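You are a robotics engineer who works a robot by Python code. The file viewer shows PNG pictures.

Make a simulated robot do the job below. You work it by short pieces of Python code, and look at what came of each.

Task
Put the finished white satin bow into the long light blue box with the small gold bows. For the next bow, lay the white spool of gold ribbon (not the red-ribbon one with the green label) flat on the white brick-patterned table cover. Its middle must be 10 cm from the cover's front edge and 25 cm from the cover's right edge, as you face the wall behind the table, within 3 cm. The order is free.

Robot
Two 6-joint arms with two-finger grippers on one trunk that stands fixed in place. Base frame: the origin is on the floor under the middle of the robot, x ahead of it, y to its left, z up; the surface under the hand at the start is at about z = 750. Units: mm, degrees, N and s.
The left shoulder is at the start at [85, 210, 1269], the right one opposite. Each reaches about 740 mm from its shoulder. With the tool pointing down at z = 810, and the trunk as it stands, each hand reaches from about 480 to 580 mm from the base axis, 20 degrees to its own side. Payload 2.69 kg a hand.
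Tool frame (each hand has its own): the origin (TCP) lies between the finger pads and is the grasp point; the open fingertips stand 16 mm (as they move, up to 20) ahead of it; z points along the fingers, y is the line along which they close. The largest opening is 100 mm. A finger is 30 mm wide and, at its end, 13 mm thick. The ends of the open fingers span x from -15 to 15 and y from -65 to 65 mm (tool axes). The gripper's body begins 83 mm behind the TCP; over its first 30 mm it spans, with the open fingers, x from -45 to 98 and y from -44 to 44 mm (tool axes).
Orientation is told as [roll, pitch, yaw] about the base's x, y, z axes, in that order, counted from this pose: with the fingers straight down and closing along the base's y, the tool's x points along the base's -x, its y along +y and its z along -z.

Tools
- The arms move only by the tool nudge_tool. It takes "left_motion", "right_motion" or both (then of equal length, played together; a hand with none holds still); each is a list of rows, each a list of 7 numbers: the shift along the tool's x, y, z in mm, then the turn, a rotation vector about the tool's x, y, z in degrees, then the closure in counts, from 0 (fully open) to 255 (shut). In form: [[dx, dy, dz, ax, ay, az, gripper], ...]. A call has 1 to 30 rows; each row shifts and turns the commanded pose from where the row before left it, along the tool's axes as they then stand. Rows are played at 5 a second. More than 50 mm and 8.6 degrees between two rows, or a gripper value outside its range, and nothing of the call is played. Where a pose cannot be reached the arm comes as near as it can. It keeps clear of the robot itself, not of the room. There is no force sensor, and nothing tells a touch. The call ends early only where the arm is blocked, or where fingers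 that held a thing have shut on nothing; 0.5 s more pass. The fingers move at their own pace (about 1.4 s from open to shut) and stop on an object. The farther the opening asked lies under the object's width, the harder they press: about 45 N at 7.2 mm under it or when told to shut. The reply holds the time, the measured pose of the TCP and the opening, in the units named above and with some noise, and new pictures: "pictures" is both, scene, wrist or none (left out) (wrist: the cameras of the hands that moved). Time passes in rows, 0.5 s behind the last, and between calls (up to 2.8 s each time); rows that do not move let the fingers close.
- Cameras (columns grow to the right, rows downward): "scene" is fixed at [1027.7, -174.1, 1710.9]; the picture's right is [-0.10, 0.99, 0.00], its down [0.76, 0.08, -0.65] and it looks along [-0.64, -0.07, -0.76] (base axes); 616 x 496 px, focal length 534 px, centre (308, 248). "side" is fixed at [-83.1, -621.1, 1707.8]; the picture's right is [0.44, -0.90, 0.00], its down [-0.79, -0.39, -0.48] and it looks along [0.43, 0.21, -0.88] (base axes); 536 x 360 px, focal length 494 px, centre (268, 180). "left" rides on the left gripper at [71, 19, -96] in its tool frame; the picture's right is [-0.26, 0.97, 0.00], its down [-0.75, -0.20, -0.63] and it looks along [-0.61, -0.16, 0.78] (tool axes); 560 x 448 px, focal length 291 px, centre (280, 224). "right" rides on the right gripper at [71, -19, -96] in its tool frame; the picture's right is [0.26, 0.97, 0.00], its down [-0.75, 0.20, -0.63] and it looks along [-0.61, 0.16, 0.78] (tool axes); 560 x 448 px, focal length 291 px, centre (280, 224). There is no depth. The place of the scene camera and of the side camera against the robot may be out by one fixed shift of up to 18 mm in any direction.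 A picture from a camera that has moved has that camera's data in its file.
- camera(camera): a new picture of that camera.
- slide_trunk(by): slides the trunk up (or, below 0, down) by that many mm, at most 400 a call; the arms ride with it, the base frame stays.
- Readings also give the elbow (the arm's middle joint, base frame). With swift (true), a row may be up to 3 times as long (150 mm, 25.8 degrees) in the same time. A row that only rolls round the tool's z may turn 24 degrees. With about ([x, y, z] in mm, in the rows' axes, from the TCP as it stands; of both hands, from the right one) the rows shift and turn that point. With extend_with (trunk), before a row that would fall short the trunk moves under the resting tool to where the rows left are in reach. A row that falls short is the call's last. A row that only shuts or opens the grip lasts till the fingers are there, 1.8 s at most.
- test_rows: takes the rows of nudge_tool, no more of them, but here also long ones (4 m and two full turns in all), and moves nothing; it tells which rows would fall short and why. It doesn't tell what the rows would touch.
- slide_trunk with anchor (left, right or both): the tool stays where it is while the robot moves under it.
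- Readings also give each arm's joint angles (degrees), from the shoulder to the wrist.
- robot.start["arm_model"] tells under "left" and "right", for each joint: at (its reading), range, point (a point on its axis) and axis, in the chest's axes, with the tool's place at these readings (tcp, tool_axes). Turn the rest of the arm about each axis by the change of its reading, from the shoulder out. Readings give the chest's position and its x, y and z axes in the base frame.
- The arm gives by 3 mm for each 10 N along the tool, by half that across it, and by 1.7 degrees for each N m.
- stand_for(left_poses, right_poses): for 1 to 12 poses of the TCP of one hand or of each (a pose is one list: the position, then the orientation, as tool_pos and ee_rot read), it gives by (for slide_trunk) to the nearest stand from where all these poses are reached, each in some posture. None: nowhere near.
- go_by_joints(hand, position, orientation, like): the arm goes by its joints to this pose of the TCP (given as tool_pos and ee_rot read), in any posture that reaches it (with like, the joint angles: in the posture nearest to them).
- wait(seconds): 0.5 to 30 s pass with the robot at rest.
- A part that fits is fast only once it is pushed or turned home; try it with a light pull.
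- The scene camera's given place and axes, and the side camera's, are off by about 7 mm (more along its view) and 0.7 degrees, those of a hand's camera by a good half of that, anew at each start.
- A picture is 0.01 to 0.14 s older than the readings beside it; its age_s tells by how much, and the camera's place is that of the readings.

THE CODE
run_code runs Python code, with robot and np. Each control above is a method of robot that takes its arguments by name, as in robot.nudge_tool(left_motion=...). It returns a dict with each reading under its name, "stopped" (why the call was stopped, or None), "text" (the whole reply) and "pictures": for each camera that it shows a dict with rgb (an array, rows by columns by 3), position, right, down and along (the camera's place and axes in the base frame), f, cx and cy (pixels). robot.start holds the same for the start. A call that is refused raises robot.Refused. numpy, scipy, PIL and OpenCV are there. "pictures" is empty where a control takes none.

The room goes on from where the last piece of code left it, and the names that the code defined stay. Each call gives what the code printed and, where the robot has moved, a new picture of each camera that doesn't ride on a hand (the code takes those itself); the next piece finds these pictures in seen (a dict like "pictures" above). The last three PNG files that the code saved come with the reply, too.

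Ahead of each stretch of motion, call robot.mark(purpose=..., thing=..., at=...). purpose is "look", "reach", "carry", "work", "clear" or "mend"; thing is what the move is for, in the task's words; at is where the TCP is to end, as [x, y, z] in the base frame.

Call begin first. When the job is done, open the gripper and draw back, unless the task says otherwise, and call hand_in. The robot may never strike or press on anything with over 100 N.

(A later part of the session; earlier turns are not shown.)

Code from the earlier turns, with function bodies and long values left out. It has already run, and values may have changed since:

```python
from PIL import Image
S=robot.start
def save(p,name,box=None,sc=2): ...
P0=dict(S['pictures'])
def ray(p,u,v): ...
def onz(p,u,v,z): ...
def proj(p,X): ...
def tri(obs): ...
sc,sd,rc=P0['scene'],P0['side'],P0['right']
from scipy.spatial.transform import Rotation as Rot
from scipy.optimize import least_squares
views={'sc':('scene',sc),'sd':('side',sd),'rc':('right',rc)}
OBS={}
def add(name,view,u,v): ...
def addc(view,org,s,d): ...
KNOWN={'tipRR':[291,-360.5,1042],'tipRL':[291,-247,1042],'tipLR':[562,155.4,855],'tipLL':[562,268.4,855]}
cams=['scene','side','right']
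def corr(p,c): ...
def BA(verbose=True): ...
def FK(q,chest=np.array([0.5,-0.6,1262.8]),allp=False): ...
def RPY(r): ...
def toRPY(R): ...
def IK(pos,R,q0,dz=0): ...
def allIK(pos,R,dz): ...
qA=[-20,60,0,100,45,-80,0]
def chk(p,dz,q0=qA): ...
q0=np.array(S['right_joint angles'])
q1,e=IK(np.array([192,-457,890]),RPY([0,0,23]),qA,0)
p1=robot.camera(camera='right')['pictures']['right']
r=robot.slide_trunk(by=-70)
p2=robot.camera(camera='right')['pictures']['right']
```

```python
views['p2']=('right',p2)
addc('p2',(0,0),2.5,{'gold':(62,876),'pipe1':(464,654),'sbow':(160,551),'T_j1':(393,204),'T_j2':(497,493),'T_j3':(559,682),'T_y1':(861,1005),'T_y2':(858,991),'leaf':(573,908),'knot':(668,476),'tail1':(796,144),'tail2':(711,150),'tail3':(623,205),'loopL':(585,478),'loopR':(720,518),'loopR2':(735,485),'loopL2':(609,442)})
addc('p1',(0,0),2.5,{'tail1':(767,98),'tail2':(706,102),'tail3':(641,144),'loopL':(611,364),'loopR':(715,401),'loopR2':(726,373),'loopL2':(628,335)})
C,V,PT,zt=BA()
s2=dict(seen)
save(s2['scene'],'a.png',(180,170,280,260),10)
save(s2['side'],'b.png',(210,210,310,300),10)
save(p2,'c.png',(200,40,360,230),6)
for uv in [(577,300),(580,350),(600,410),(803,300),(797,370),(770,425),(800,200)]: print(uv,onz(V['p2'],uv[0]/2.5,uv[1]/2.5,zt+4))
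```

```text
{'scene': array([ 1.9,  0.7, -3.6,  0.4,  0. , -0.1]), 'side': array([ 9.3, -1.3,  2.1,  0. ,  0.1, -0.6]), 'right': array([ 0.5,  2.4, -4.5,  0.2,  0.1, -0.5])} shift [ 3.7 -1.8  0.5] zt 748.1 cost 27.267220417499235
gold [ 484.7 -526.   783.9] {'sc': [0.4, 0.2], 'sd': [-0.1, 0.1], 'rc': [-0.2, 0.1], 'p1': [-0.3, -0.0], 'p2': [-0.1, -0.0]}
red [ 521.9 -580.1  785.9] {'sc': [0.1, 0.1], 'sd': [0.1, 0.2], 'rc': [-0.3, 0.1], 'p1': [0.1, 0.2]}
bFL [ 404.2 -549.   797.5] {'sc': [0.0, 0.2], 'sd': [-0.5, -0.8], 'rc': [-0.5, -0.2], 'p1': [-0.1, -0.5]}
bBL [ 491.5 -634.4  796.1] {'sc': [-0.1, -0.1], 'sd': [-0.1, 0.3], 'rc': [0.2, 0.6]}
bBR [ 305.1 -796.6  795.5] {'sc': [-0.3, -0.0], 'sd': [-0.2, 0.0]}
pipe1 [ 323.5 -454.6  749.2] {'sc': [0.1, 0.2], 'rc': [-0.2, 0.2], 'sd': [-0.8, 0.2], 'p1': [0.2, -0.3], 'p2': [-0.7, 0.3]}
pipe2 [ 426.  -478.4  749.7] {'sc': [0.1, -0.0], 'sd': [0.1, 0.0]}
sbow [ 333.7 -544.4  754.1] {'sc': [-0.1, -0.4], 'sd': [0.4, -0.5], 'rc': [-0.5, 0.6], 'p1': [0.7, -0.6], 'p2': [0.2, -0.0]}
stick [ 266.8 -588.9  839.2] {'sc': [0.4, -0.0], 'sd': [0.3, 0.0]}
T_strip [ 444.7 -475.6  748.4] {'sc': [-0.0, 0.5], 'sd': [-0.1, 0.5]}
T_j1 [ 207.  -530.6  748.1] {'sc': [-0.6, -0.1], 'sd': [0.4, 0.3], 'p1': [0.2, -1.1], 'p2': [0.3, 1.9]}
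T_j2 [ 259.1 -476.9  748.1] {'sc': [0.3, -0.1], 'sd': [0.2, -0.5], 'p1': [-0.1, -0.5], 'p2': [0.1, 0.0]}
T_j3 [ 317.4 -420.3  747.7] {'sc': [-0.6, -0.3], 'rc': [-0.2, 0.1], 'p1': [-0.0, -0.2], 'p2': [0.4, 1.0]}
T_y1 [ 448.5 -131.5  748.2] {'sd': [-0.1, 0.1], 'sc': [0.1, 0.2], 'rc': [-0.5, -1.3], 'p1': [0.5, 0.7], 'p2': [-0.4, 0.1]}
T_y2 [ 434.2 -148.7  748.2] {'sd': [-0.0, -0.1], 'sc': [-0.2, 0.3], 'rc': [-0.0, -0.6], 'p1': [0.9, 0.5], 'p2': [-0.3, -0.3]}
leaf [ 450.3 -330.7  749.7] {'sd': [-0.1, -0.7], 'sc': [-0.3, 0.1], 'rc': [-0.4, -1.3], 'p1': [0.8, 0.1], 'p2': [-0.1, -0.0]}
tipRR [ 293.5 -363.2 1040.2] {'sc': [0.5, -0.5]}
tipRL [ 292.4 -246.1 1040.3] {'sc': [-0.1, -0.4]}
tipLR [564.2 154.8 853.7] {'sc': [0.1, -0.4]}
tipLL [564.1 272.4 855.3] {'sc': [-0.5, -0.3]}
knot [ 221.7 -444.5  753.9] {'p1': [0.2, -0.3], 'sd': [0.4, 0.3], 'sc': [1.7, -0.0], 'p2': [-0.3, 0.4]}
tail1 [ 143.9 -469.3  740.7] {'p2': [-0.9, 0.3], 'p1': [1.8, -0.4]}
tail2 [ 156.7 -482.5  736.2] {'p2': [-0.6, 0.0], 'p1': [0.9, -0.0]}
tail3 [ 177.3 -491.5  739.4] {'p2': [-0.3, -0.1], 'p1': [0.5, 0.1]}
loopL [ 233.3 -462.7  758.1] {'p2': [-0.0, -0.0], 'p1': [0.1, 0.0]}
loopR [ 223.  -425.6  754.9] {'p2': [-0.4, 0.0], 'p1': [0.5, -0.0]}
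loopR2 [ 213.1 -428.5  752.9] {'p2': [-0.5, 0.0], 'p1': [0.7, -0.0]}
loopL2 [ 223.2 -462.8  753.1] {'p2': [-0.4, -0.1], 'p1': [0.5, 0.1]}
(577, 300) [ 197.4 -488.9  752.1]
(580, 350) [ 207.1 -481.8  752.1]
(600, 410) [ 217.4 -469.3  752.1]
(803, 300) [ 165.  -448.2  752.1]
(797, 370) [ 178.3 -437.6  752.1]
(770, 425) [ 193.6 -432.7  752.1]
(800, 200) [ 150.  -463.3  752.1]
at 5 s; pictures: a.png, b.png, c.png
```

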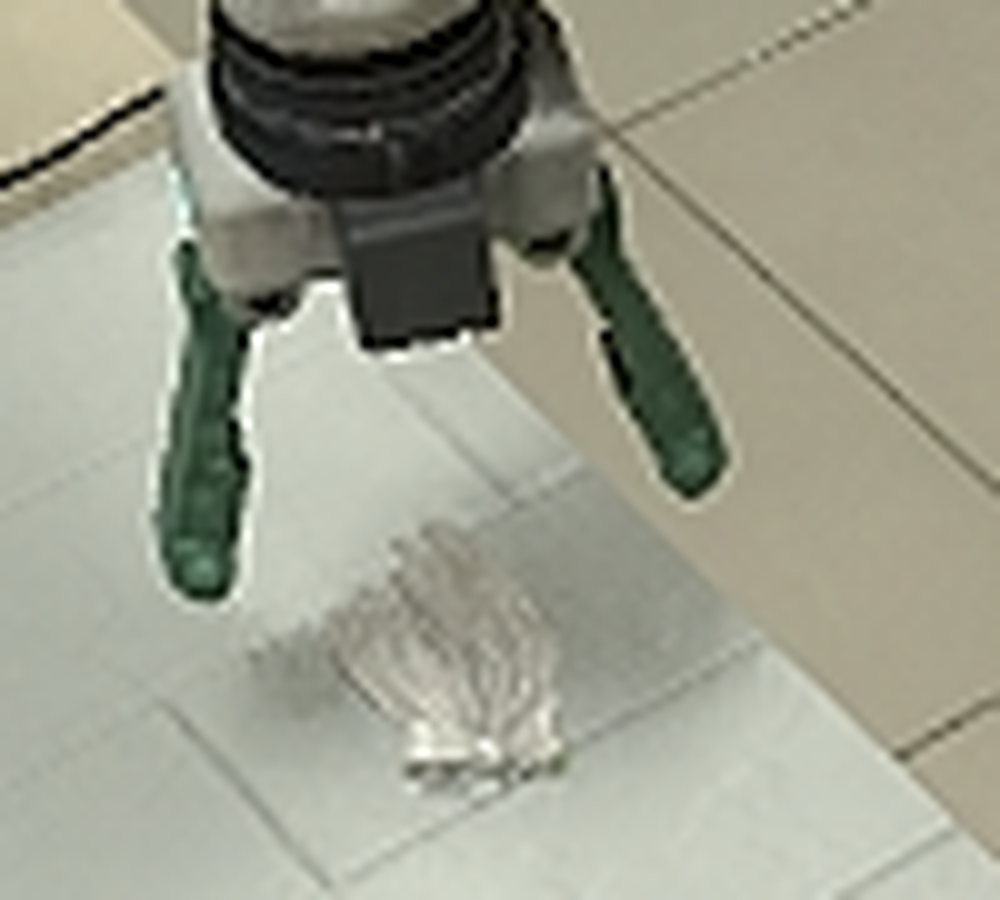

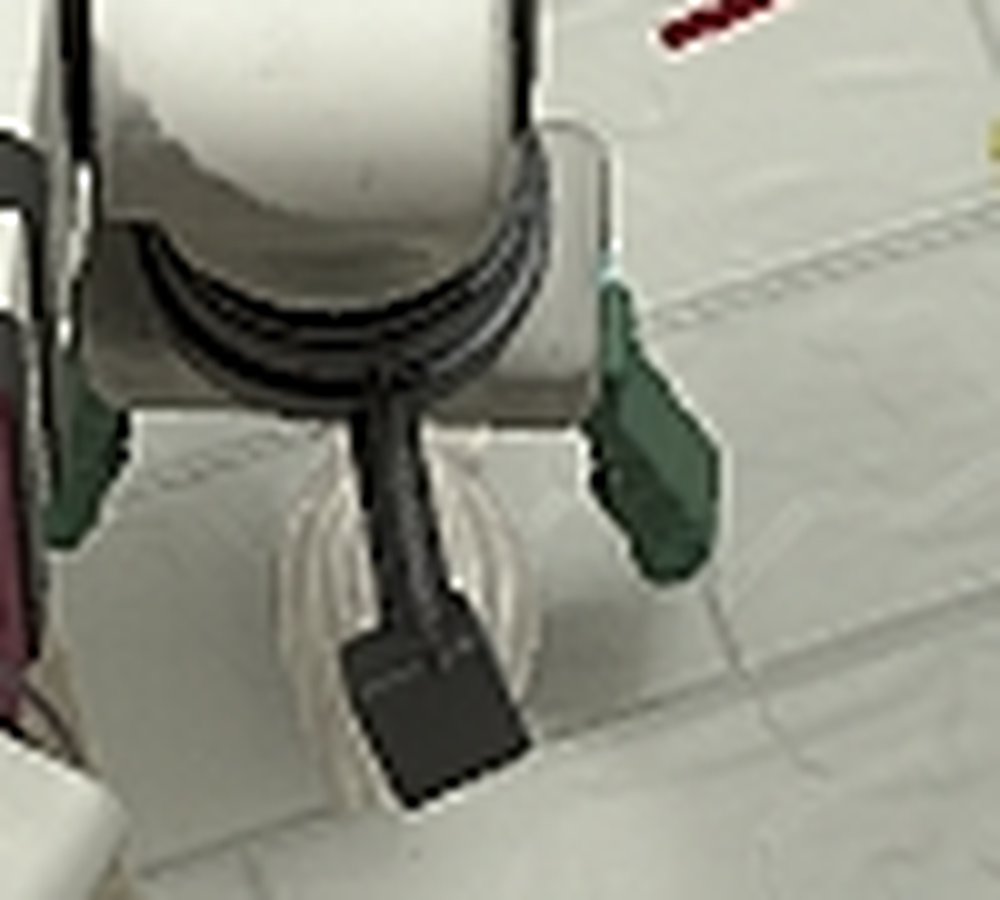

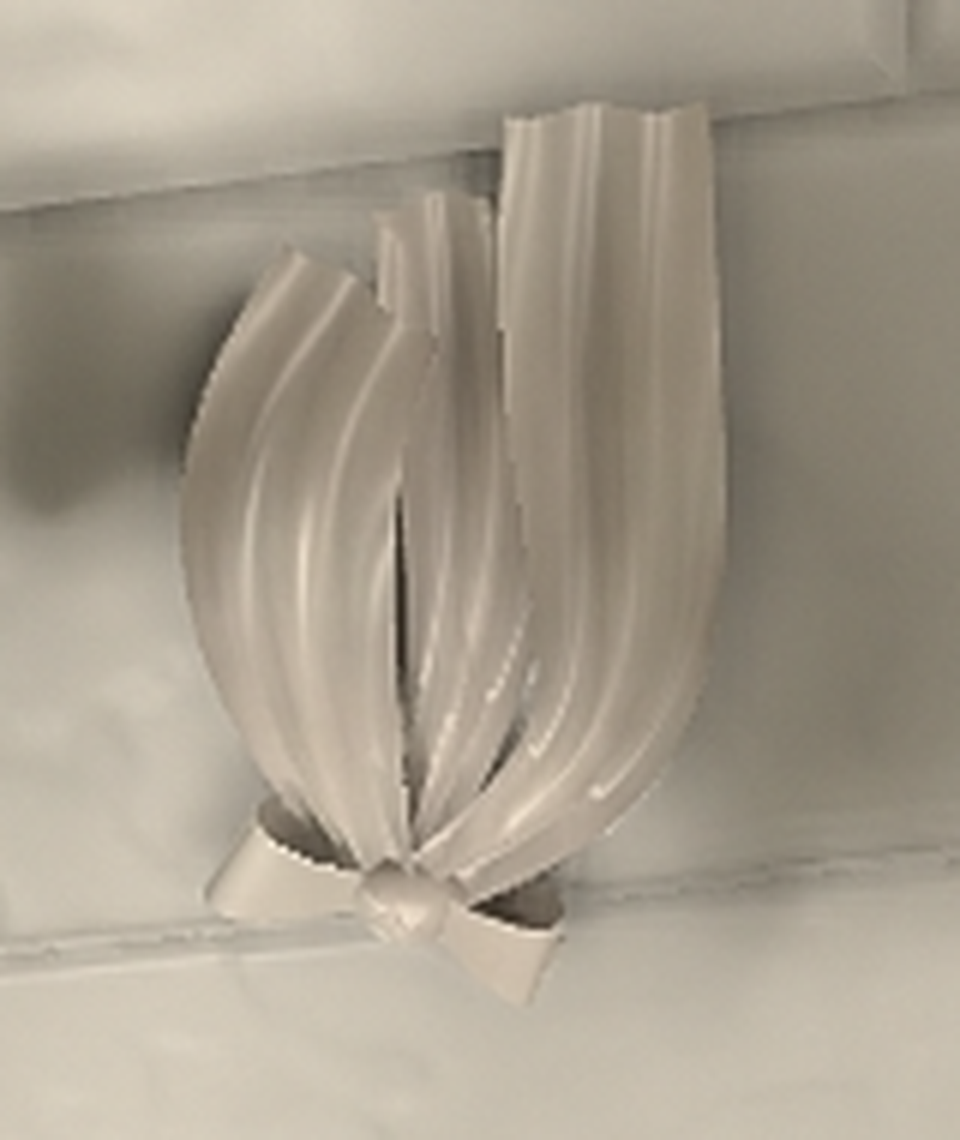

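```python
def tip(pos,rot,s): return (np.array(pos)+RPY(rot)@np.array([0,58*s,9.])).tolist()
KNOWN['t2R']=tip([191.5,-456.8,820.2],[0,.2,23.1],-1);KNOWN['t2L']=tip([191.5,-456.8,820.2],[0,.2,23.1],1)
addc('sc',(180,170),10,{'t2R':(203,570),'t2L':(693,466)});addc('sd',(210,210),10,{'t2R':(668,550),'t2L':(66,515)})
def BA(verbose=True):
    names=[k for k in OBS if len(OBS[k])>1 or k in KNOWN]
    hv=[v for v in views if views[v][0]=='right'];n=22+6*len(hv)
    X0=[KNOWN[k] if k in KNOWN else tri([(views[v][1],*uv) for v,uv in OBS[k].items()])[0] for k in names]
    x0=np.r_[np.zeros(21),748,np.zeros(6*len(hv)),np.ravel(X0)]
    def un(x):
        C={c:x[6*i:6*i+6] for i,c in enumerate(cams)}
        E={v:x[22+6*i:28+6*i] for i,v in enumerate(hv)}
        return C,E,{v:corr(p,C[c]+E.get(v,0)) for v,(c,p) in views.items()}
    def res(x):
        C,E,V=un(x);sh=x[18:21];zt=x[21];X=x[n:].reshape(-1,3)
        out=[(V['sc']['position']-sc['position']-sh)/5,(V['sd']['position']-sd['position']-sh)/5,sh/9,C['scene'][3:]/.5,C['side'][3:]/.5,C['right'][:3]/np.array([2.5,2.5,4]),C['right'][3:]/.3,[(zt-750)/8]]
        for e in E.values(): out+= [e[:3]/.5,e[3:]/.08]
        for k,Xk in zip(names,X):
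            for v,uv in OBS[k].items(): out.append((proj(V[v],Xk)-uv)/(1.0 if k in KNOWN else .6))
            if k in KNOWN: out.append((Xk-KNOWN[k])/2)
            if k.startswith('T_'): out.append([(Xk[2]-zt)/.7])
        return np.concatenate(out)
    s=least_squares(res,x0,loss='soft_l1');x=s.x
    C,E,V=un(x);PT=dict(zip(names,x[n:].reshape(-1,3)))
    cov=np.linalg.inv(s.jac.T@s.jac)
    print(C,E,'zt',x[21].round(1),'+-',np.sqrt(cov[21,21]).round(1),'cost',s.cost)
    if verbose:
        for k in names: print(k,PT[k].round(1),{v:(proj(V[v],PT[k])-uv).round(1).tolist() for v,uv in OBS[k].items()})
    return C,V,PT,x[21]
addc('sd',(200,220),7,{'tail1':(305,500),'tail2':(368,490),'loopL':(417,208),'loopR':(293,198)})
C,V,PT,zt=BA()
for uv in [(577,300),(580,350),(600,410),(803,300),(797,370),(770,425),(800,200)]: print(uv,onz(V['p2'],uv[0]/2.5,uv[1]/2.5,zt+4))
import cv2
def top(p,c,half,z,s=4,name=None,marks=()):
    # plan view: right=+x, up=+y
    n=int(2*half*s);xs=c[0]-half+(np.arange(n)+.5)/s;ys=c[1]+half-(np.arange(n)+.5)/s
    X,Y=np.meshgrid(xs,ys);Q=np.stack([X,Y,np.full_like(X,z)],-1)-p['position'];a=Q@p['along']
    u=p['cx']+p['f']*(Q@p['right'])/a-.5;v=p['cy']+p['f']*(Q@p['down'])/a-.5
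    im=cv2.remap(np.ascontiguousarray(p['rgb']).astype(np.uint8),u.astype(np.float32),v.astype(np.float32),cv2.INTER_CUBIC)
    f=lambda x,y:(int((x-c[0]+half)*s),int((c[1]+half-y)*s))
    for x in range(int(np.ceil((c[0]-half)/20)*20),int(c[0]+half),20):
        cv2.putText(im,str(x),(f(x,0)[0]-12,12),0,.4,(0,0,255))
        for y in range(int(np.ceil((c[1]-half)/20)*20),int(c[1]+half),20):
            cv2.circle(im,f(x,y),1,(0,0,255),-1);cv2.putText(im,str(y),(0,f(0,y)[1]+4),0,.4,(0,0,255))
    for m in marks: cv2.polylines(im,[np.array([f(*q[:2]) for q in m],np.int32)],True,(255,0,0),1)
    if name: Image.fromarray(im).save(name)
    return im
top(V['p2'],(190,-460),80,zt+4,6,'a.png');
```

```text
{'scene': array([ 1.2,  1.4, -4.9,  0.6,  0. ,  0.2]), 'side': array([10.4, -7.4,  2.5,  0.1,  0.1, -0.3]), 'right': array([-0.7,  9.5, -8.2,  0. , -0. , -0.3])} {'rc': array([-0.1, -0.4,  0.1,  0.1,  0. , -0. ]), 'p1': array([ 0.3, -0.1, -0.7, -0. ,  0. ,  0. ]), 'p2': array([-0.2,  1.1,  0.4, -0. , -0. , -0. ])} zt 759.0 +- 2.6 cost 35.55217726903417
gold [ 485.9 -525.2  794.2] {'sc': [0.3, 0.1], 'sd': [-0.2, 0.1], 'rc': [0.1, 0.0], 'p1': [-0.2, 0.1], 'p2': [-0.1, -0.1]}
red [ 522.7 -579.3  795.9] {'sc': [-0.0, 0.1], 'sd': [0.1, 0.2], 'rc': [-0.1, -0.1], 'p1': [0.1, 0.2]}
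bFL [ 405.9 -547.8  807.5] {'sc': [0.0, 0.2], 'sd': [-0.6, -0.8], 'rc': [-0.1, -0.2], 'p1': [-0.1, -0.1]}
bBL [ 492.  -633.3  806.2] {'sc': [-0.3, -0.3], 'sd': [0.0, 0.4], 'rc': [0.2, 0.2]}
bBR [ 306.2 -793.1  806.3] {'sc': [-0.1, -0.0], 'sd': [-0.1, 0.0]}
pipe1 [ 325.9 -453.9  759.9] {'sc': [0.1, 0.1], 'rc': [0.1, 0.0], 'sd': [-0.9, 0.4], 'p1': [0.0, -0.1], 'p2': [-0.4, 0.1]}
pipe2 [ 427.9 -477.8  760.4] {'sc': [0.0, -0.0], 'sd': [0.0, 0.0]}
sbow [ 335.6 -542.9  764.9] {'sc': [0.0, -0.5], 'sd': [0.2, -0.4], 'rc': [-0.1, 0.3], 'p1': [0.5, -0.1], 'p2': [-0.1, -0.1]}
stick [ 269.3 -587.   849.5] {'sc': [0.3, -0.0], 'sd': [0.3, 0.0]}
T_strip [ 446.5 -475.1  759.3] {'sc': [-0.1, 0.5], 'sd': [-0.2, 0.4]}
T_j1 [ 210.  -528.8  759. ] {'sc': [-0.5, -0.0], 'sd': [0.3, 0.5], 'p1': [-0.1, -0.6], 'p2': [0.2, 0.6]}
T_j2 [ 261.9 -475.7  759. ] {'sc': [0.3, -0.1], 'sd': [0.2, -0.3], 'p1': [-0.4, -0.0], 'p2': [0.3, -0.1]}
T_j3 [ 320.  -420.1  758.3] {'sc': [-0.7, -0.3], 'rc': [-0.0, -0.1], 'p1': [-0.5, -0.2], 'p2': [0.5, 0.7]}
T_y1 [ 452.  -133.3  759. ] {'sd': [-0.2, 0.1], 'sc': [0.3, 0.2], 'rc': [-0.2, -0.7], 'p1': [0.0, 0.5], 'p2': [-0.2, -0.0]}
T_y2 [ 437.7 -150.7  759.2] {'sd': [-0.0, -0.1], 'sc': [-0.2, 0.2], 'rc': [0.1, -0.1], 'p1': [0.3, 0.2], 'p2': [-0.2, -0.4]}
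leaf [ 453.3 -331.3  760.4] {'sd': [-0.0, -0.8], 'sc': [-0.4, 0.3], 'rc': [-0.2, -0.7], 'p1': [0.4, 0.2], 'p2': [-0.0, -0.0]}
tipRR [ 291.4 -362.8 1042. ] {'sc': [1.1, -0.1]}
tipRL [ 291.  -246.6 1042. ] {'sc': [-0.2, -0.0]}
tipLR [563.  154.1 854. ] {'sc': [0.6, -0.6]}
tipLL [563.4 270.7 855.1] {'sc': [-0.7, -0.4]}
knot [ 224.9 -443.9  764.9] {'p1': [-0.3, 0.1], 'sd': [0.5, 0.6], 'sc': [1.6, -0.1], 'p2': [0.2, 0.0]}
tail1 [ 147.6 -470.7  767.4] {'p2': [-0.2, 0.1], 'p1': [0.3, -0.2], 'sd': [0.1, 0.1]}
tail2 [ 159.1 -482.6  762.5] {'p2': [-0.2, -0.2], 'p1': [0.1, 0.2], 'sd': [-0.7, -0.4]}
tail3 [ 177.9 -490.7  765. ] {'p2': [-0.2, -0.1], 'p1': [0.3, 0.1]}
loopL [ 235.  -462.2  771.3] {'p2': [0.3, 0.0], 'p1': [-0.2, 0.2], 'sd': [0.5, 0.8]}
loopR [ 224.5 -426.6  769.3] {'p2': [0.1, 0.1], 'p1': [-0.1, -0.2], 'sd': [0.1, -0.5]}
loopR2 [ 215.4 -429.1  766.6] {'p2': [-0.0, 0.0], 'p1': [0.0, -0.0]}
loopL2 [ 224.3 -462.7  768.3] {'p2': [-0.1, -0.0], 'p1': [0.2, 0.0]}
t2R [ 212.3 -510.1  810.5] {'sc': [-0.0, -0.1], 'sd': [0.3, -0.9]}
t2L [ 167.5 -403.7  810.4] {'sc': [-0.5, -0.1], 'sd': [-0.2, -1.0]}
(577, 300) [ 201.2 -487.4  763. ]
(580, 350) [ 210.8 -480.6  763. ]
(600, 410) [ 221.  -468.2  763. ]
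(803, 300) [ 169.5 -447.4  763. ]
(797, 370) [ 182.6 -436.9  763. ]
(770, 425) [ 197.7 -432.1  763. ]
(800, 200) [ 154.7 -462.2  763. ]
at 5 s; pictures: a.png
```

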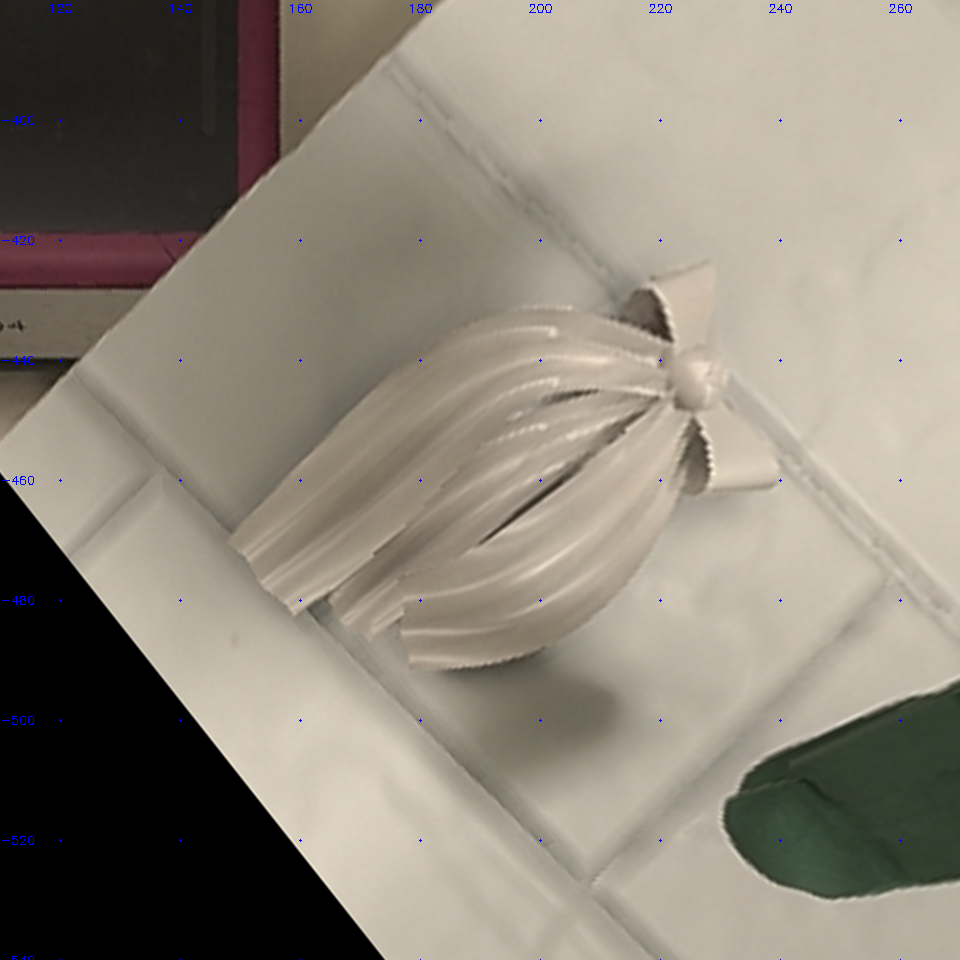

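```python
from PIL import ImageDraw
pos2=np.array([191.3,-456.8,820.7]);R2=RPY([0,.2,23.1])
print('cam in tool',R2.T@(p2['position']-pos2),R2.T@(V['p2']['position']-pos2))
im=Image.fromarray(p2['rgb'].astype(np.uint8)).resize((1680,1344),Image.LANCZOS);d=ImageDraw.Draw(im)
for cam,col in ((p2,'red'),(V['p2'],'cyan')):
    for s in (-1,1):
        for q in [(0,58*s,16),(0,65*s,10),(15,58*s,0),(-15,58*s,0),(0,50*s,0)]:
            u,v=proj(cam,pos2+R2@np.array(q))*3;d.ellipse([u-3,v-3,u+3,v+3],fill=col);d.text((u+4,v),str(q),fill=col)
im.crop((200,250,1500,950)).save('a.png')
# straightness of edges
from scipy.ndimage import map_coordinates,gaussian_filter
def edgefit(p,a,b,w=4,n=40):
    g=gaussian_filter(p['rgb'].astype(float).mean(2),.8);a=np.array(a,float);b=np.array(b,float);t=(b-a)/np.linalg.norm(b-a);nn=np.array([-t[1],t[0]]);out=[];offs=[]
    for s in np.linspace(0,1,n):
        c=a+(b-a)*s;o=np.arange(-w,w,.05);Q=c+o[:,None]*nn
        pr=map_coordinates(g,[Q[:,1]-.5,Q[:,0]-.5],order=3);k=np.argmax(np.abs(np.gradient(pr)));out.append(Q[k]);offs.append(o[k])
    return np.array(out),np.array(offs)
print(edgefit(p1,(916/2.5,4),(858/2.5,1040/2.5))[1])
print(edgefit(p2,(1003/2.5,4),(884/2.5,1040/2.5))[1])
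print(edgefit(rc,(552/2,4),(750/2,436/2))[1])
print(edgefit(sc,(210,187),(515,491))[1])
print(edgefit(s2['side'],(240,354),(138,5))[1])
```

```text
cam in tool [ 70.1 -19.8 -94.2] [  66.7  -19.8 -106.9]
[-1.  -0.8 -0.6 -0.7 -0.8 -0.6 -1.1 -0.8 -0.5 -0.9 -0.9 -0.7 -0.7 -0.4
 -0.6 -0.4 -0.3 -0.4 -0.2 -0.1  0.1 -0.   0.1  0.2  0.2  0.3  0.4  0.3
 -0.1 -0.  -0.1 -0.   0.  -0.3  0.1  0.1 -0.   0.2  0.   0.1]
[-0.6 -0.9 -1.1 -1.1 -1.4 -0.9 -1.2 -0.7 -3.2 -1.  -1.1 -1.  -1.4 -0.9
  0.  -1.1 -0.6 -0.5 -0.6 -0.2 -0.4 -0.4 -2.9 -0.2 -0.2 -0.4 -0.3 -0.3
 -0.1 -0.2 -0.2  0.2  0.1 -0.1 -0.1 -0.5  0.2 -0.1 -0.2 -0.1]
[-0.3 -0.2 -0.2 -0.3 -0.2 -0.3 -0.3 -0.3 -0.3 -0.3 -0.4 -0.4 -0.4 -0.3
 -0.3 -0.2 -0.2 -0.2 -0.2 -0.2 -0.2 -0.2 -0.3 -0.2 -0.3 -0.3 -0.2 -0.3
 -0.3 -0.4 -0.1 -0.3 -0.2 -0.4 -0.3 -0.2 -0.6 -0.2 -0.4 -0.3]
[ 0.4  0.4  0.2  0.2  0.1  0.1  0.1 -0.  -0.1 -0.1 -0.1 -0.3 -0.5 -0.5
 -0.6 -0.6 -0.7 -0.7 -0.9 -1.  -1.1 -1.2 -1.3 -1.3 -1.3 -1.3 -1.3 -1.5
 -1.5 -1.6 -1.7 -1.7 -1.8 -1.8 -2.1 -2.  -2.1 -2.1  2.6  3.9]
[ 0.  -0.  -0.6 -0.4 -0.4 -0.7 -0.4  0.4 -1.8 -2.4 -0.7  1.4  3.6 -4.
 -4.  -3.6 -3.6 -0.3 -4.  -0.5 -0.6 -0.3 -0.8 -0.8 -0.5 -0.6 -0.6 -0.7
 -0.8 -0.8 -0.7 -1.  -0.8 -1.3 -1.  -1.2 -1.2 -1.2 -1.5 -0.9]
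at 5 s; pictures: a.png
```

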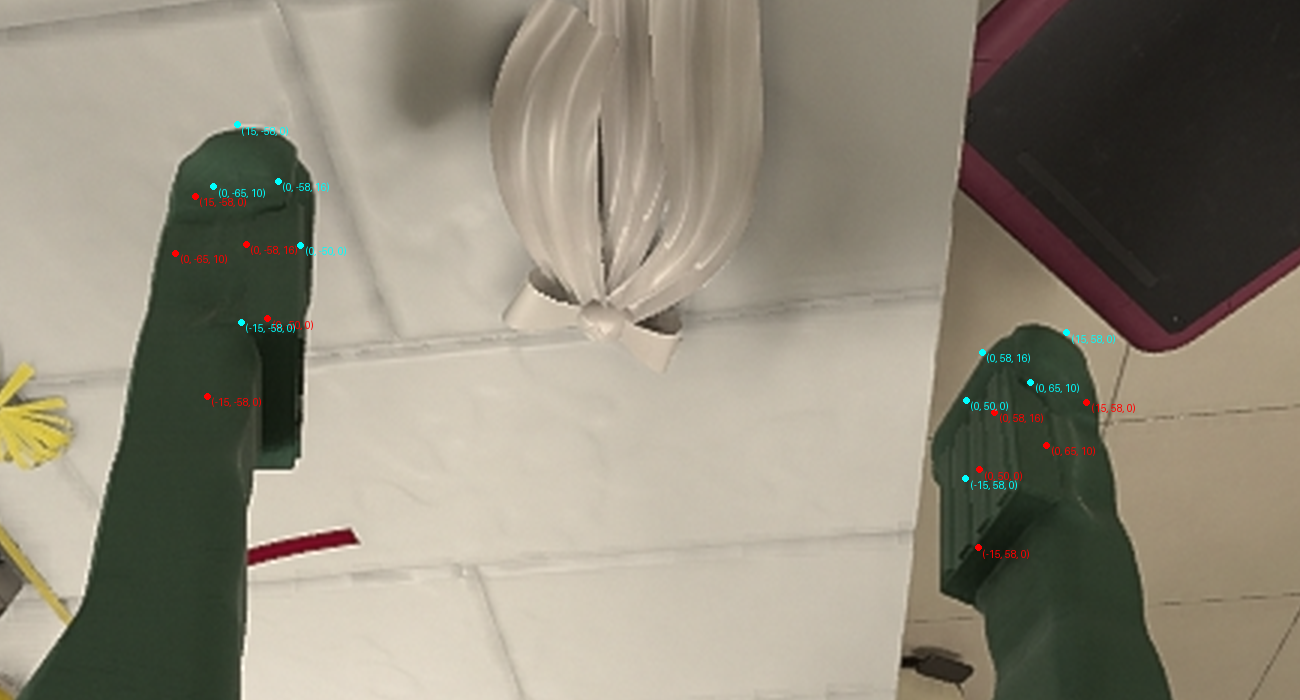

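```python
def proj(p,X):
    q=np.array(X,float)-p['position']; a=q@p['along']
    x=(q@p['right'])/a;y=(q@p['down'])/a;k=1+p.get('k1',0)*(x*x+y*y)
    return np.array([p['cx']+p['f']*x*k,p['cy']+p['f']*y*k])
def ray(p,u,v):
    xd=(u-p['cx'])/p['f'];yd=(v-p['cy'])/p['f'];x,y=xd,yd
    for i in range(12):
        k=1+p.get('k1',0)*(x*x+y*y);x,y=xd/k,yd/k
    d=p['along']+p['right']*x+p['down']*y
    return np.array(p['position'],float),d/np.linalg.norm(d)
def top(p,c,half,z,s=4,name=None,marks=(),step=20):
    n=int(2*half*s);xs=c[0]-half+(np.arange(n)+.5)/s;ys=c[1]+half-(np.arange(n)+.5)/s
    X,Y=np.meshgrid(xs,ys);u,v=proj(p,np.stack([X,Y,np.full_like(X,z)],-1))-.5
    im=cv2.remap(np.ascontiguousarray(p['rgb']).astype(np.uint8),u.astype(np.float32),v.astype(np.float32),cv2.INTER_CUBIC)
    f=lambda x,y:(int((x-c[0]+half)*s),int((c[1]+half-y)*s))
    for x in range(int(np.ceil((c[0]-half)/step)*step),int(c[0]+half),step):
        cv2.putText(im,str(x),(f(x,0)[0]-12,12),0,.4,(0,0,255))
        for y in range(int(np.ceil((c[1]-half)/step)*step),int(c[1]+half),step):
            cv2.circle(im,f(x,y),1,(0,0,255),-1);cv2.putText(im,str(y),(0,f(0,y)[1]+4),0,.4,(0,0,255))
    for m in marks: cv2.polylines(im,[np.array([f(*q[:2]) for q in m],np.int32)],True,(255,0,0),1)
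    if name: Image.fromarray(im).save(name)
    return im
def BA(verbose=True,sf=.01,sk=.05,sp=2.3):
    names=[k for k in OBS if len(OBS[k])>1 or k in KNOWN]
    hv=[v for v in views if views[v][0]=='right'];n=28+6*len(hv)
    X0=[KNOWN[k] if k in KNOWN else tri([(views[v][1],*uv) for v,uv in OBS[k].items()])[0] for k in names]
    x0=np.r_[np.zeros(21),750,np.zeros(6+6*len(hv)),np.ravel(X0)]
    def un(x):
        C={c:x[6*i:6*i+6] for i,c in enumerate(cams)}
        E={v:x[28+6*i:34+6*i] for i,v in enumerate(hv)}
        V={}
        for v,(c,p) in views.items():
            q=corr(p,C[c]+E.get(v,0));i=cams.index(c);q['f']=p['f']*(1+x[22+i]/100);q['k1']=x[25+i]/100;V[v]=q
        return C,E,V
    def res(x):
        C,E,V=un(x);sh=x[18:21];zt=x[21];X=x[n:].reshape(-1,3)
        out=[(V['sc']['position']-sc['position']-sh)/5,(V['sd']['position']-sd['position']-sh)/5,sh/9,C['scene'][3:]/.5,C['side'][3:]/.5,C['right'][:3]/sp,C['right'][3:]/.3,[(zt-750)/8],x[22:25]/100/sf,x[25:28]/100/sk]
        for e in E.values(): out+= [e[:3]/.5,e[3:]/.08]
        for k,Xk in zip(names,X):
            for v,uv in OBS[k].items():
                e=(proj(V[v],Xk)-uv)/(1.0 if k in KNOWN else .5);out.append(e/(1+e*e/4)**.25)
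            if k in KNOWN: out.append((Xk-KNOWN[k])/2)
            if k.startswith('T_'): out.append([(Xk[2]-zt)/.7])
        return np.concatenate(out)
    s=least_squares(res,x0);x=s.x
    C,E,V=un(x);PT=dict(zip(names,x[n:].reshape(-1,3)))
    cov=np.linalg.inv(s.jac.T@s.jac);C['lens']=x[22:28]
    print(C,E,'zt',x[21].round(1),'+-',np.sqrt(cov[21,21]).round(1),'cost',s.cost)
    if verbose:
        for k in names: print(k,PT[k].round(1),{v:(proj(V[v],PT[k])-uv).round(1).tolist() for v,uv in OBS[k].items()})
    return C,V,PT,x[21]
BA(False,sf=1e-5,sk=1e-5);BA(False,sf=1e-5);BA(False,sk=1e-5)
C,V,PT,zt=BA()
lp=P0['left']
print(edgefit(lp,(410/2,3/2),(830/2,283/2),w=3)[1])
print(edgefit(lp,(835/2,664/2),(450/2,888/2),w=3)[1])
```

```text
{'scene': array([ 0.9,  1.2, -3.1,  0.5,  0. ,  0.1]), 'side': array([10.6, -4.8,  3.8, -0. ,  0.1, -0.3]), 'right': array([ 0. ,  4.4, -5.6,  0. , -0. , -0.4]), 'lens': array([-0.,  0., -0.,  0.,  0., -0.])} {'rc': array([-0.2, -0.4, -0. ,  0.1, -0. , -0. ]), 'p1': array([ 0.4, -0.2, -0.7, -0.1,  0. ,  0. ]), 'p2': array([-0.2,  0.8,  0.5, -0. , -0. , -0. ])} zt 753.4 +- 1.9 cost 52.759828938170955
{'scene': array([ 0.1,  1.1, -7.6,  0.5,  0.1,  0.1]), 'side': array([11.9, -5.7,  2.7, -0. ,  0. , -0.3]), 'right': array([ 0. ,  4.8, -5.2,  0. , -0. , -0.4]), 'lens': array([-0. ,  0. , -0. ,  2.7,  3.1, -0. ])} {'rc': array([-0.1, -0.4, -0.1,  0.1, -0. , -0. ]), 'p1': array([ 0.3, -0.2, -0.7, -0. ,  0. ,  0. ]), 'p2': array([-0.2,  0.8,  0.5, -0. , -0. , -0. ])} zt 753.1 +- 1.9 cost 51.758627121395335
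{'scene': array([ 0.5, -0.4, -2.5,  0.5,  0.1,  0.1]), 'side': array([11.2, -4. ,  1.1,  0. ,  0.1, -0.3]), 'right': array([ 0.3,  4.2, -3.3,  0. , -0.1, -0.4]), 'lens': array([-0.1,  0.1, -1.1,  0. ,  0. ,  0. ])} {'rc': array([-0.1, -0.3,  0.2,  0.1,  0. , -0. ]), 'p1': array([ 0.4, -0.2, -0.6, -0. ,  0. ,  0. ]), 'p2': array([-0.2,  0.7,  0.2, -0. , -0. , -0. ])} zt 753.7 +- 1.9 cost 49.69044076077817
{'scene': array([-0.7, -0.2, -5. ,  0.5,  0.1,  0.1]), 'side': array([12.4, -4. ,  0.6,  0. , -0. , -0.3]), 'right': array([ 0.4,  4.7, -3. ,  0. , -0. , -0.4]), 'lens': array([-0.4,  0.1, -1.1,  3. ,  3. ,  0.2])} {'rc': array([-0.1, -0.3,  0.2,  0.1,  0. , -0. ]), 'p1': array([ 0.4, -0.2, -0.6, -0. ,  0. ,  0. ]), 'p2': array([-0.2,  0.7,  0.2, -0. , -0. , -0. ])} zt 753.4 +- 1.9 cost 48.46518855212327
gold [ 484.5 -526.   788.9] {'sc': [0.4, 0.1], 'sd': [-0.2, 0.2], 'rc': [0.3, 0.0], 'p1': [-0.1, 0.1], 'p2': [-0.2, -0.1]}
red [ 521.2 -580.2  790.8] {'sc': [-0.0, 0.1], 'sd': [0.2, 0.2], 'rc': [0.1, -0.2], 'p1': [-0.0, 0.2]}
bFL [ 404.4 -548.5  802. ] {'sc': [0.2, 0.4], 'sd': [-0.7, -0.8], 'rc': [-0.0, -0.2], 'p1': [-0.2, -0.1]}
bBL [ 490.5 -634.   801.4] {'sc': [-0.3, -0.3], 'sd': [-0.0, 0.3], 'rc': [0.2, 0.2]}
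bBR [ 304.5 -793.3  801.2] {'sc': [-0.2, 0.0], 'sd': [-0.2, 0.0]}
pipe1 [ 324.2 -454.5  754. ] {'sc': [0.1, 0.2], 'rc': [0.0, 0.0], 'sd': [-0.8, 0.5], 'p1': [0.1, -0.1], 'p2': [-0.4, 0.1]}
pipe2 [ 426.5 -478.5  754.9] {'sc': [0.1, -0.0], 'sd': [0.1, 0.0]}
sbow [ 334.  -543.7  759. ] {'sc': [0.1, -0.4], 'sd': [0.2, -0.4], 'rc': [-0.2, 0.3], 'p1': [0.6, -0.1], 'p2': [-0.2, -0.1]}
stick [ 267.3 -588.1  844.7] {'sc': [0.3, -0.0], 'sd': [0.3, 0.0]}
T_strip [ 445.2 -475.7  753.7] {'sc': [0.0, 0.5], 'sd': [-0.1, 0.4]}
T_j1 [ 207.9 -529.3  753.4] {'sc': [-0.4, 0.1], 'sd': [0.2, 0.5], 'p1': [0.0, -0.6], 'p2': [0.1, 0.6]}
T_j2 [ 259.8 -476.4  753.4] {'sc': [0.3, -0.1], 'sd': [0.2, -0.3], 'p1': [-0.3, -0.1], 'p2': [0.2, -0.0]}
T_j3 [ 318.1 -420.6  752.5] {'sc': [-0.7, -0.3], 'rc': [-0.2, -0.1], 'p1': [-0.4, -0.1], 'p2': [0.6, 0.8]}
T_y1 [ 450.6 -131.9  753.5] {'sd': [-0.4, 0.0], 'sc': [0.2, 0.1], 'rc': [-0.3, -0.4], 'p1': [0.0, 0.4], 'p2': [-0.1, -0.1]}
T_y2 [ 436.2 -149.5  753.6] {'sd': [-0.1, -0.1], 'sc': [-0.4, 0.1], 'rc': [0.0, 0.2], 'p1': [0.4, 0.1], 'p2': [-0.1, -0.5]}
leaf [ 452.  -331.4  754.9] {'sd': [0.1, -0.8], 'sc': [-0.4, 0.2], 'rc': [-0.2, -0.4], 'p1': [0.5, 0.2], 'p2': [0.0, -0.1]}
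tipRR [ 291.7 -362.4 1041.8] {'sc': [1.2, -0.2]}
tipRL [ 291.1 -246.4 1041.8] {'sc': [-0.3, -0.1]}
tipLR [563.2 154.3 854. ] {'sc': [0.6, -0.7]}
tipLL [563.  269.7 855.1] {'sc': [-0.5, -0.3]}
knot [ 222.7 -444.5  759.3] {'p1': [-0.3, 0.0], 'sd': [0.5, 0.7], 'sc': [1.6, -0.0], 'p2': [0.2, 0.1]}
tail1 [ 145.6 -471.1  760.6] {'p2': [-0.1, 0.1], 'p1': [0.2, -0.1], 'sd': [0.1, 0.1]}
tail2 [ 157.2 -483.   755.7] {'p2': [-0.2, -0.3], 'p1': [0.1, 0.2], 'sd': [-0.6, -0.4]}
tail3 [ 175.9 -491.3  758.8] {'p2': [-0.2, -0.1], 'p1': [0.3, 0.1]}
loopL [ 233.1 -462.7  765.1] {'p2': [0.3, 0.0], 'p1': [-0.2, 0.2], 'sd': [0.6, 0.8]}
loopR [ 222.6 -426.9  762.9] {'p2': [0.2, 0.0], 'p1': [-0.1, -0.2], 'sd': [0.2, -0.4]}
loopR2 [ 213.4 -429.5  760.2] {'p2': [-0.0, 0.0], 'p1': [0.0, -0.0]}
loopL2 [ 222.4 -463.2  762. ] {'p2': [-0.1, -0.0], 'p1': [0.2, 0.0]}
t2R [ 212.5 -510.   809.8] {'sc': [-0.2, -0.6], 'sd': [0.4, -3.0]}
t2L [ 167.3 -403.6  809.7] {'sc': [-0.6, -0.6], 'sd': [-0.1, -2.9]}
[-1.3  1.   1.1  1.2  1.3  1.1 -1.2 -1.   1.5 -1.1 -0.9 -0.9 -0.9  1.5
  1.3  1.4  1.5 -0.7 -0.5  1.9  1.8 -0.4 -0.3 -0.4 -0.2 -0.2 -0.1 -0.1
 -0.   0.   0.1  0.1  0.2  0.2  0.3  0.4  0.4  0.5  0.5 -3. ]
[ 2.6 -1.2 -1.4 -1.4 -1.4 -1.5 -1.7 -1.6 -2.  -2.  -2.  -2.3 -2.3 -2.4
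 -2.6 -2.6 -2.7 -2.8 -2.9 -3.  -3.  -3.  -3.  -3.  -3.  -3.  -3.  -3.
 -3.  -3.  -3.  -3.  -3.  -3.   2.9 -3.   1.5 -2.   2.9  1.3]
at 5 s; pictures: none, as the robot has not moved
```

```python
def tip(pos,rot,s,x): return (np.array(pos)+RPY(rot)@np.array([x,58*s,10.])).tolist()
for k in list(KNOWN): OBS.pop(k,None)
KNOWN.clear()
pp2=([191.5,-456.8,820.2],[0,.2,23.1]);pr0=([291,-303.8,1056.8],[0,0,0]);pl0=([562.3,211.9,869.5],[0,0,0])
for k,(ps,s,x,v,uv) in {'k1':(pp2,-1,-9,'sc',(200.3,227.2)),'k2':(pp2,1,-9,'sc',(249.3,216.8)),'k3':(pp2,-1,9,'sd',(276.8,265)),'k4':(pp2,1,9,'sd',(216.6,261.5)),
 'k5':(pr0,-1,-9,'sc',(619/2.5,441/2.5)),'k6':(pr0,1,-9,'sc',(774/2.5,451/2.5)),'k7':(pr0,-1,9,'sd',(643/3,404/3)),'k8':(pl0,-1,-9,'sc',(1304/2.5,954/2.5)),'k9':(pl0,1,-9,'sc',(1480/2.5,968/2.5)),
 'k10':(pp2,-1,9,'p2',(372/2.5,352/2.5)),'k11':(pp2,1,9,'p2',(1033/2.5,512/2.5))}.items():
    KNOWN[k]=tip(*ps,s,x);OBS[k]={v:uv}
C,V,PT,zt=BA(False,sf=1e-5,sk=1e-5)
for k in KNOWN: print(k,PT[k]-KNOWN[k])
for k in ('knot','tail1','tail2','tail3','loopL','loopR','gold','bFL','bBL','bBR'): print(k,PT[k])
def rect(c,yaw,x0,x1,y0,y1):
    a=np.radians(yaw);ex=np.array([np.cos(a),np.sin(a)]);ey=np.array([-ex[1],ex[0]])
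    return [np.array(c[:2])+ex*x+ey*y for x,y in ((x0,y0),(x1,y0),(x1,y1),(x0,y1))]
g=(194,-460);top(V['p2'],(190,-460),80,zt+5,6,'a.png',[rect(g,33,-15,15,26,39),rect(g,33,-15,15,-26,-39)]);
save(rc,'b.png',(470,300,560,400),8)
```

```text
{'scene': array([-2.3,  7.2, -6.9,  0.5,  0.2,  0.3]), 'side': array([11.8, -2.9,  4.8,  0. ,  0.1, -0.1]), 'right': array([-0.4,  2.5, -1.4,  0. , -0.1, -0.2]), 'lens': array([-0.,  0., -0., -0.,  0.,  0.])} {'rc': array([-0.1, -0.1,  0. ,  0. , -0. , -0.1]), 'p1': array([ 0.3, -0.3, -0.7, -0. ,  0. ,  0. ]), 'p2': array([-0.2,  0.5,  0.6, -0. , -0. ,  0. ])} zt 747.2 +- 1.4 cost 35.83846951512467
k1 [-0.1  0.2  0. ]
k2 [ 0.2  0.2 -0.3]
k3 [0.  0.5 0.1]
k4 [ 0.8 -0.5  0.1]
k5 [ 0.1  0.2 -0.1]
k6 [-0.   0.3 -0. ]
k7 [0.2 0.5 0.3]
k8 [ 0.2 -1.2 -0.6]
k9 [-0.   0.2  0.1]
k10 [-1.2  0.1 -0.8]
k11 [-0.8 -0.5 -0.6]
knot [ 224.4 -444.2  753.2]
tail1 [ 146.4 -470.9  755. ]
tail2 [ 158.1 -482.9  749.6]
tail3 [ 177.  -491.3  753. ]
loopL [ 234.4 -462.7  759.8]
loopR [ 223.9 -426.9  758. ]
gold [ 486.8 -526.8  782.7]
bFL [ 406.3 -549.3  796.1]
bBL [ 492.8 -635.8  794.6]
bBR [ 305.2 -796.3  794.9]
at 5 s; pictures: a.png, b.png
```

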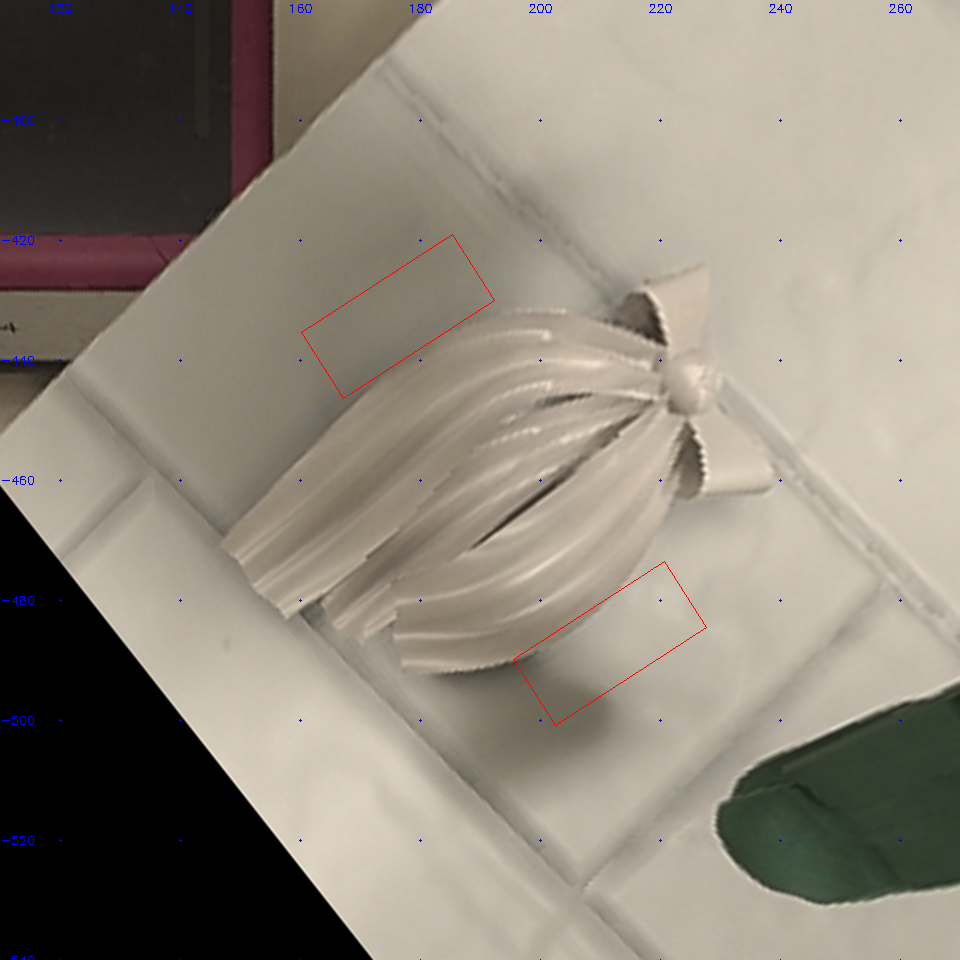

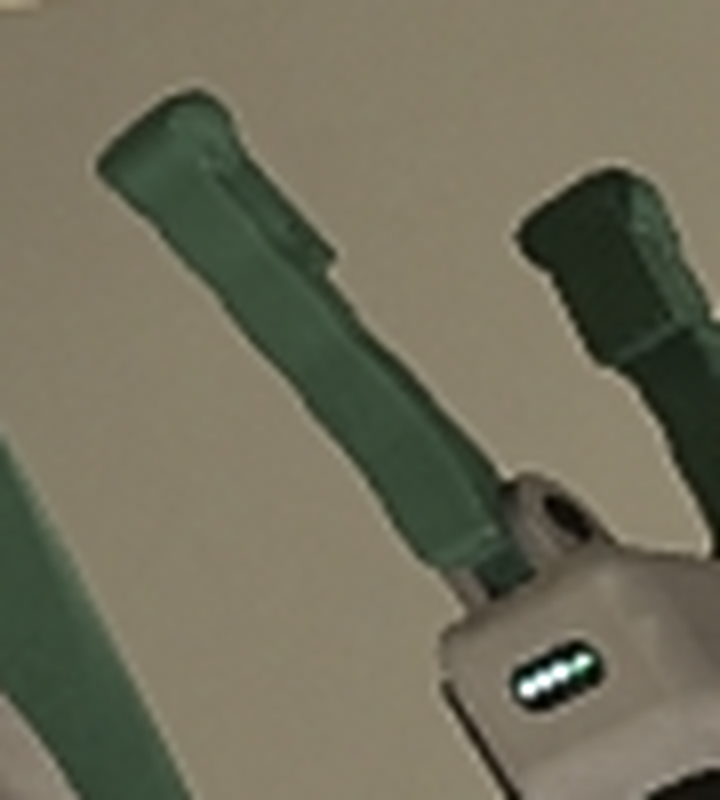

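```python
from scipy.interpolate import PchipInterpolator
from scipy.spatial.transform import Slerp
cur={'p':np.array([191.7,-456.8,820.2]),'R':RPY([0,.1,23.05]),'g':0}
def plan(wps,n,ease=True):
    # wps: (pos, R or rpy, grip); smooth path through them, n rows
    Ps=np.array([cur['p']]+[np.array(w[0],float) for w in wps])
    Rs=[cur['R']]+[np.array(w[1]) if np.shape(w[1])==(3,3) else RPY(w[1]) for w in wps]
    Gs=[cur['g']]+[w[2] for w in wps]
    seg=[max(np.linalg.norm(Ps[i+1]-Ps[i]),5*np.degrees(Rot.from_matrix(Rs[i].T@Rs[i+1]).magnitude()),1e-3) for i in range(len(wps))]
    s=np.r_[0,np.cumsum(seg)];s/=s[-1]
    v=np.minimum(1,np.minimum(np.arange(n)+.6,n-np.arange(n)-.6)/2.5) if ease else np.ones(n)
    t=np.clip(np.cumsum(v)/v.sum(),0,1)
    P=PchipInterpolator(s,Ps)(t);RR=Slerp(s,Rot.from_matrix(Rs))(t).as_matrix();G=np.interp(t,s,Gs)
    rows=[];p,R=cur['p'],cur['R']
    for a,b,g in zip(P,RR,G):
        rows.append([float(x) for x in np.r_[R.T@(a-p),np.degrees(Rot.from_matrix(R.T@b).as_rotvec()),round(g)]]);p,R=a,b
    return rows,P,RR,G
def show(r):
    print('stopped',r['stopped'],'t',r['time_s'],r['right_tool_pos'],r['right_ee_rot'],'w',r['right_width'],r['right_joint angles'],'chest',r['chest position'],'cmd',cur['p'],toRPY(cur['R']))
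def play(pl):
    rows,P,RR,G=pl
    r=robot.nudge_tool(right_motion=rows,pictures='wrist')
    cur.update(p=P[-1],R=RR[-1],g=G[-1]);show(r);return r
def grip(g):
    r=robot.nudge_tool(right_motion=[[0,0,0,0,0,0,g]],pictures='wrist');cur['g']=g;show(r);return r
pl=plan([([193,-461,790],[0,0,35],65),([193,-461,769],[0,0,35],65)],7)
print(robot.test_rows(right_motion=pl[0])['text'])
r=play(pl);p3=r['pictures']['right'];save(p3,'a.png',sc=2.5);r3=r
```

```text
every row is in reach
stopped None t 6.8 [193.7, -461.7, 770.0] [-0.1, 0.2, 35.0] w 74.4 [-32.8, 53.9, 0.0, 118.4, 47.4, -76.6, -21.6] chest [0.3, -0.0, 1192.3] cmd [ 193. -461.  769.] [ 0.  0. 35.]
at 7 s; pictures: scene, side, a.png
```

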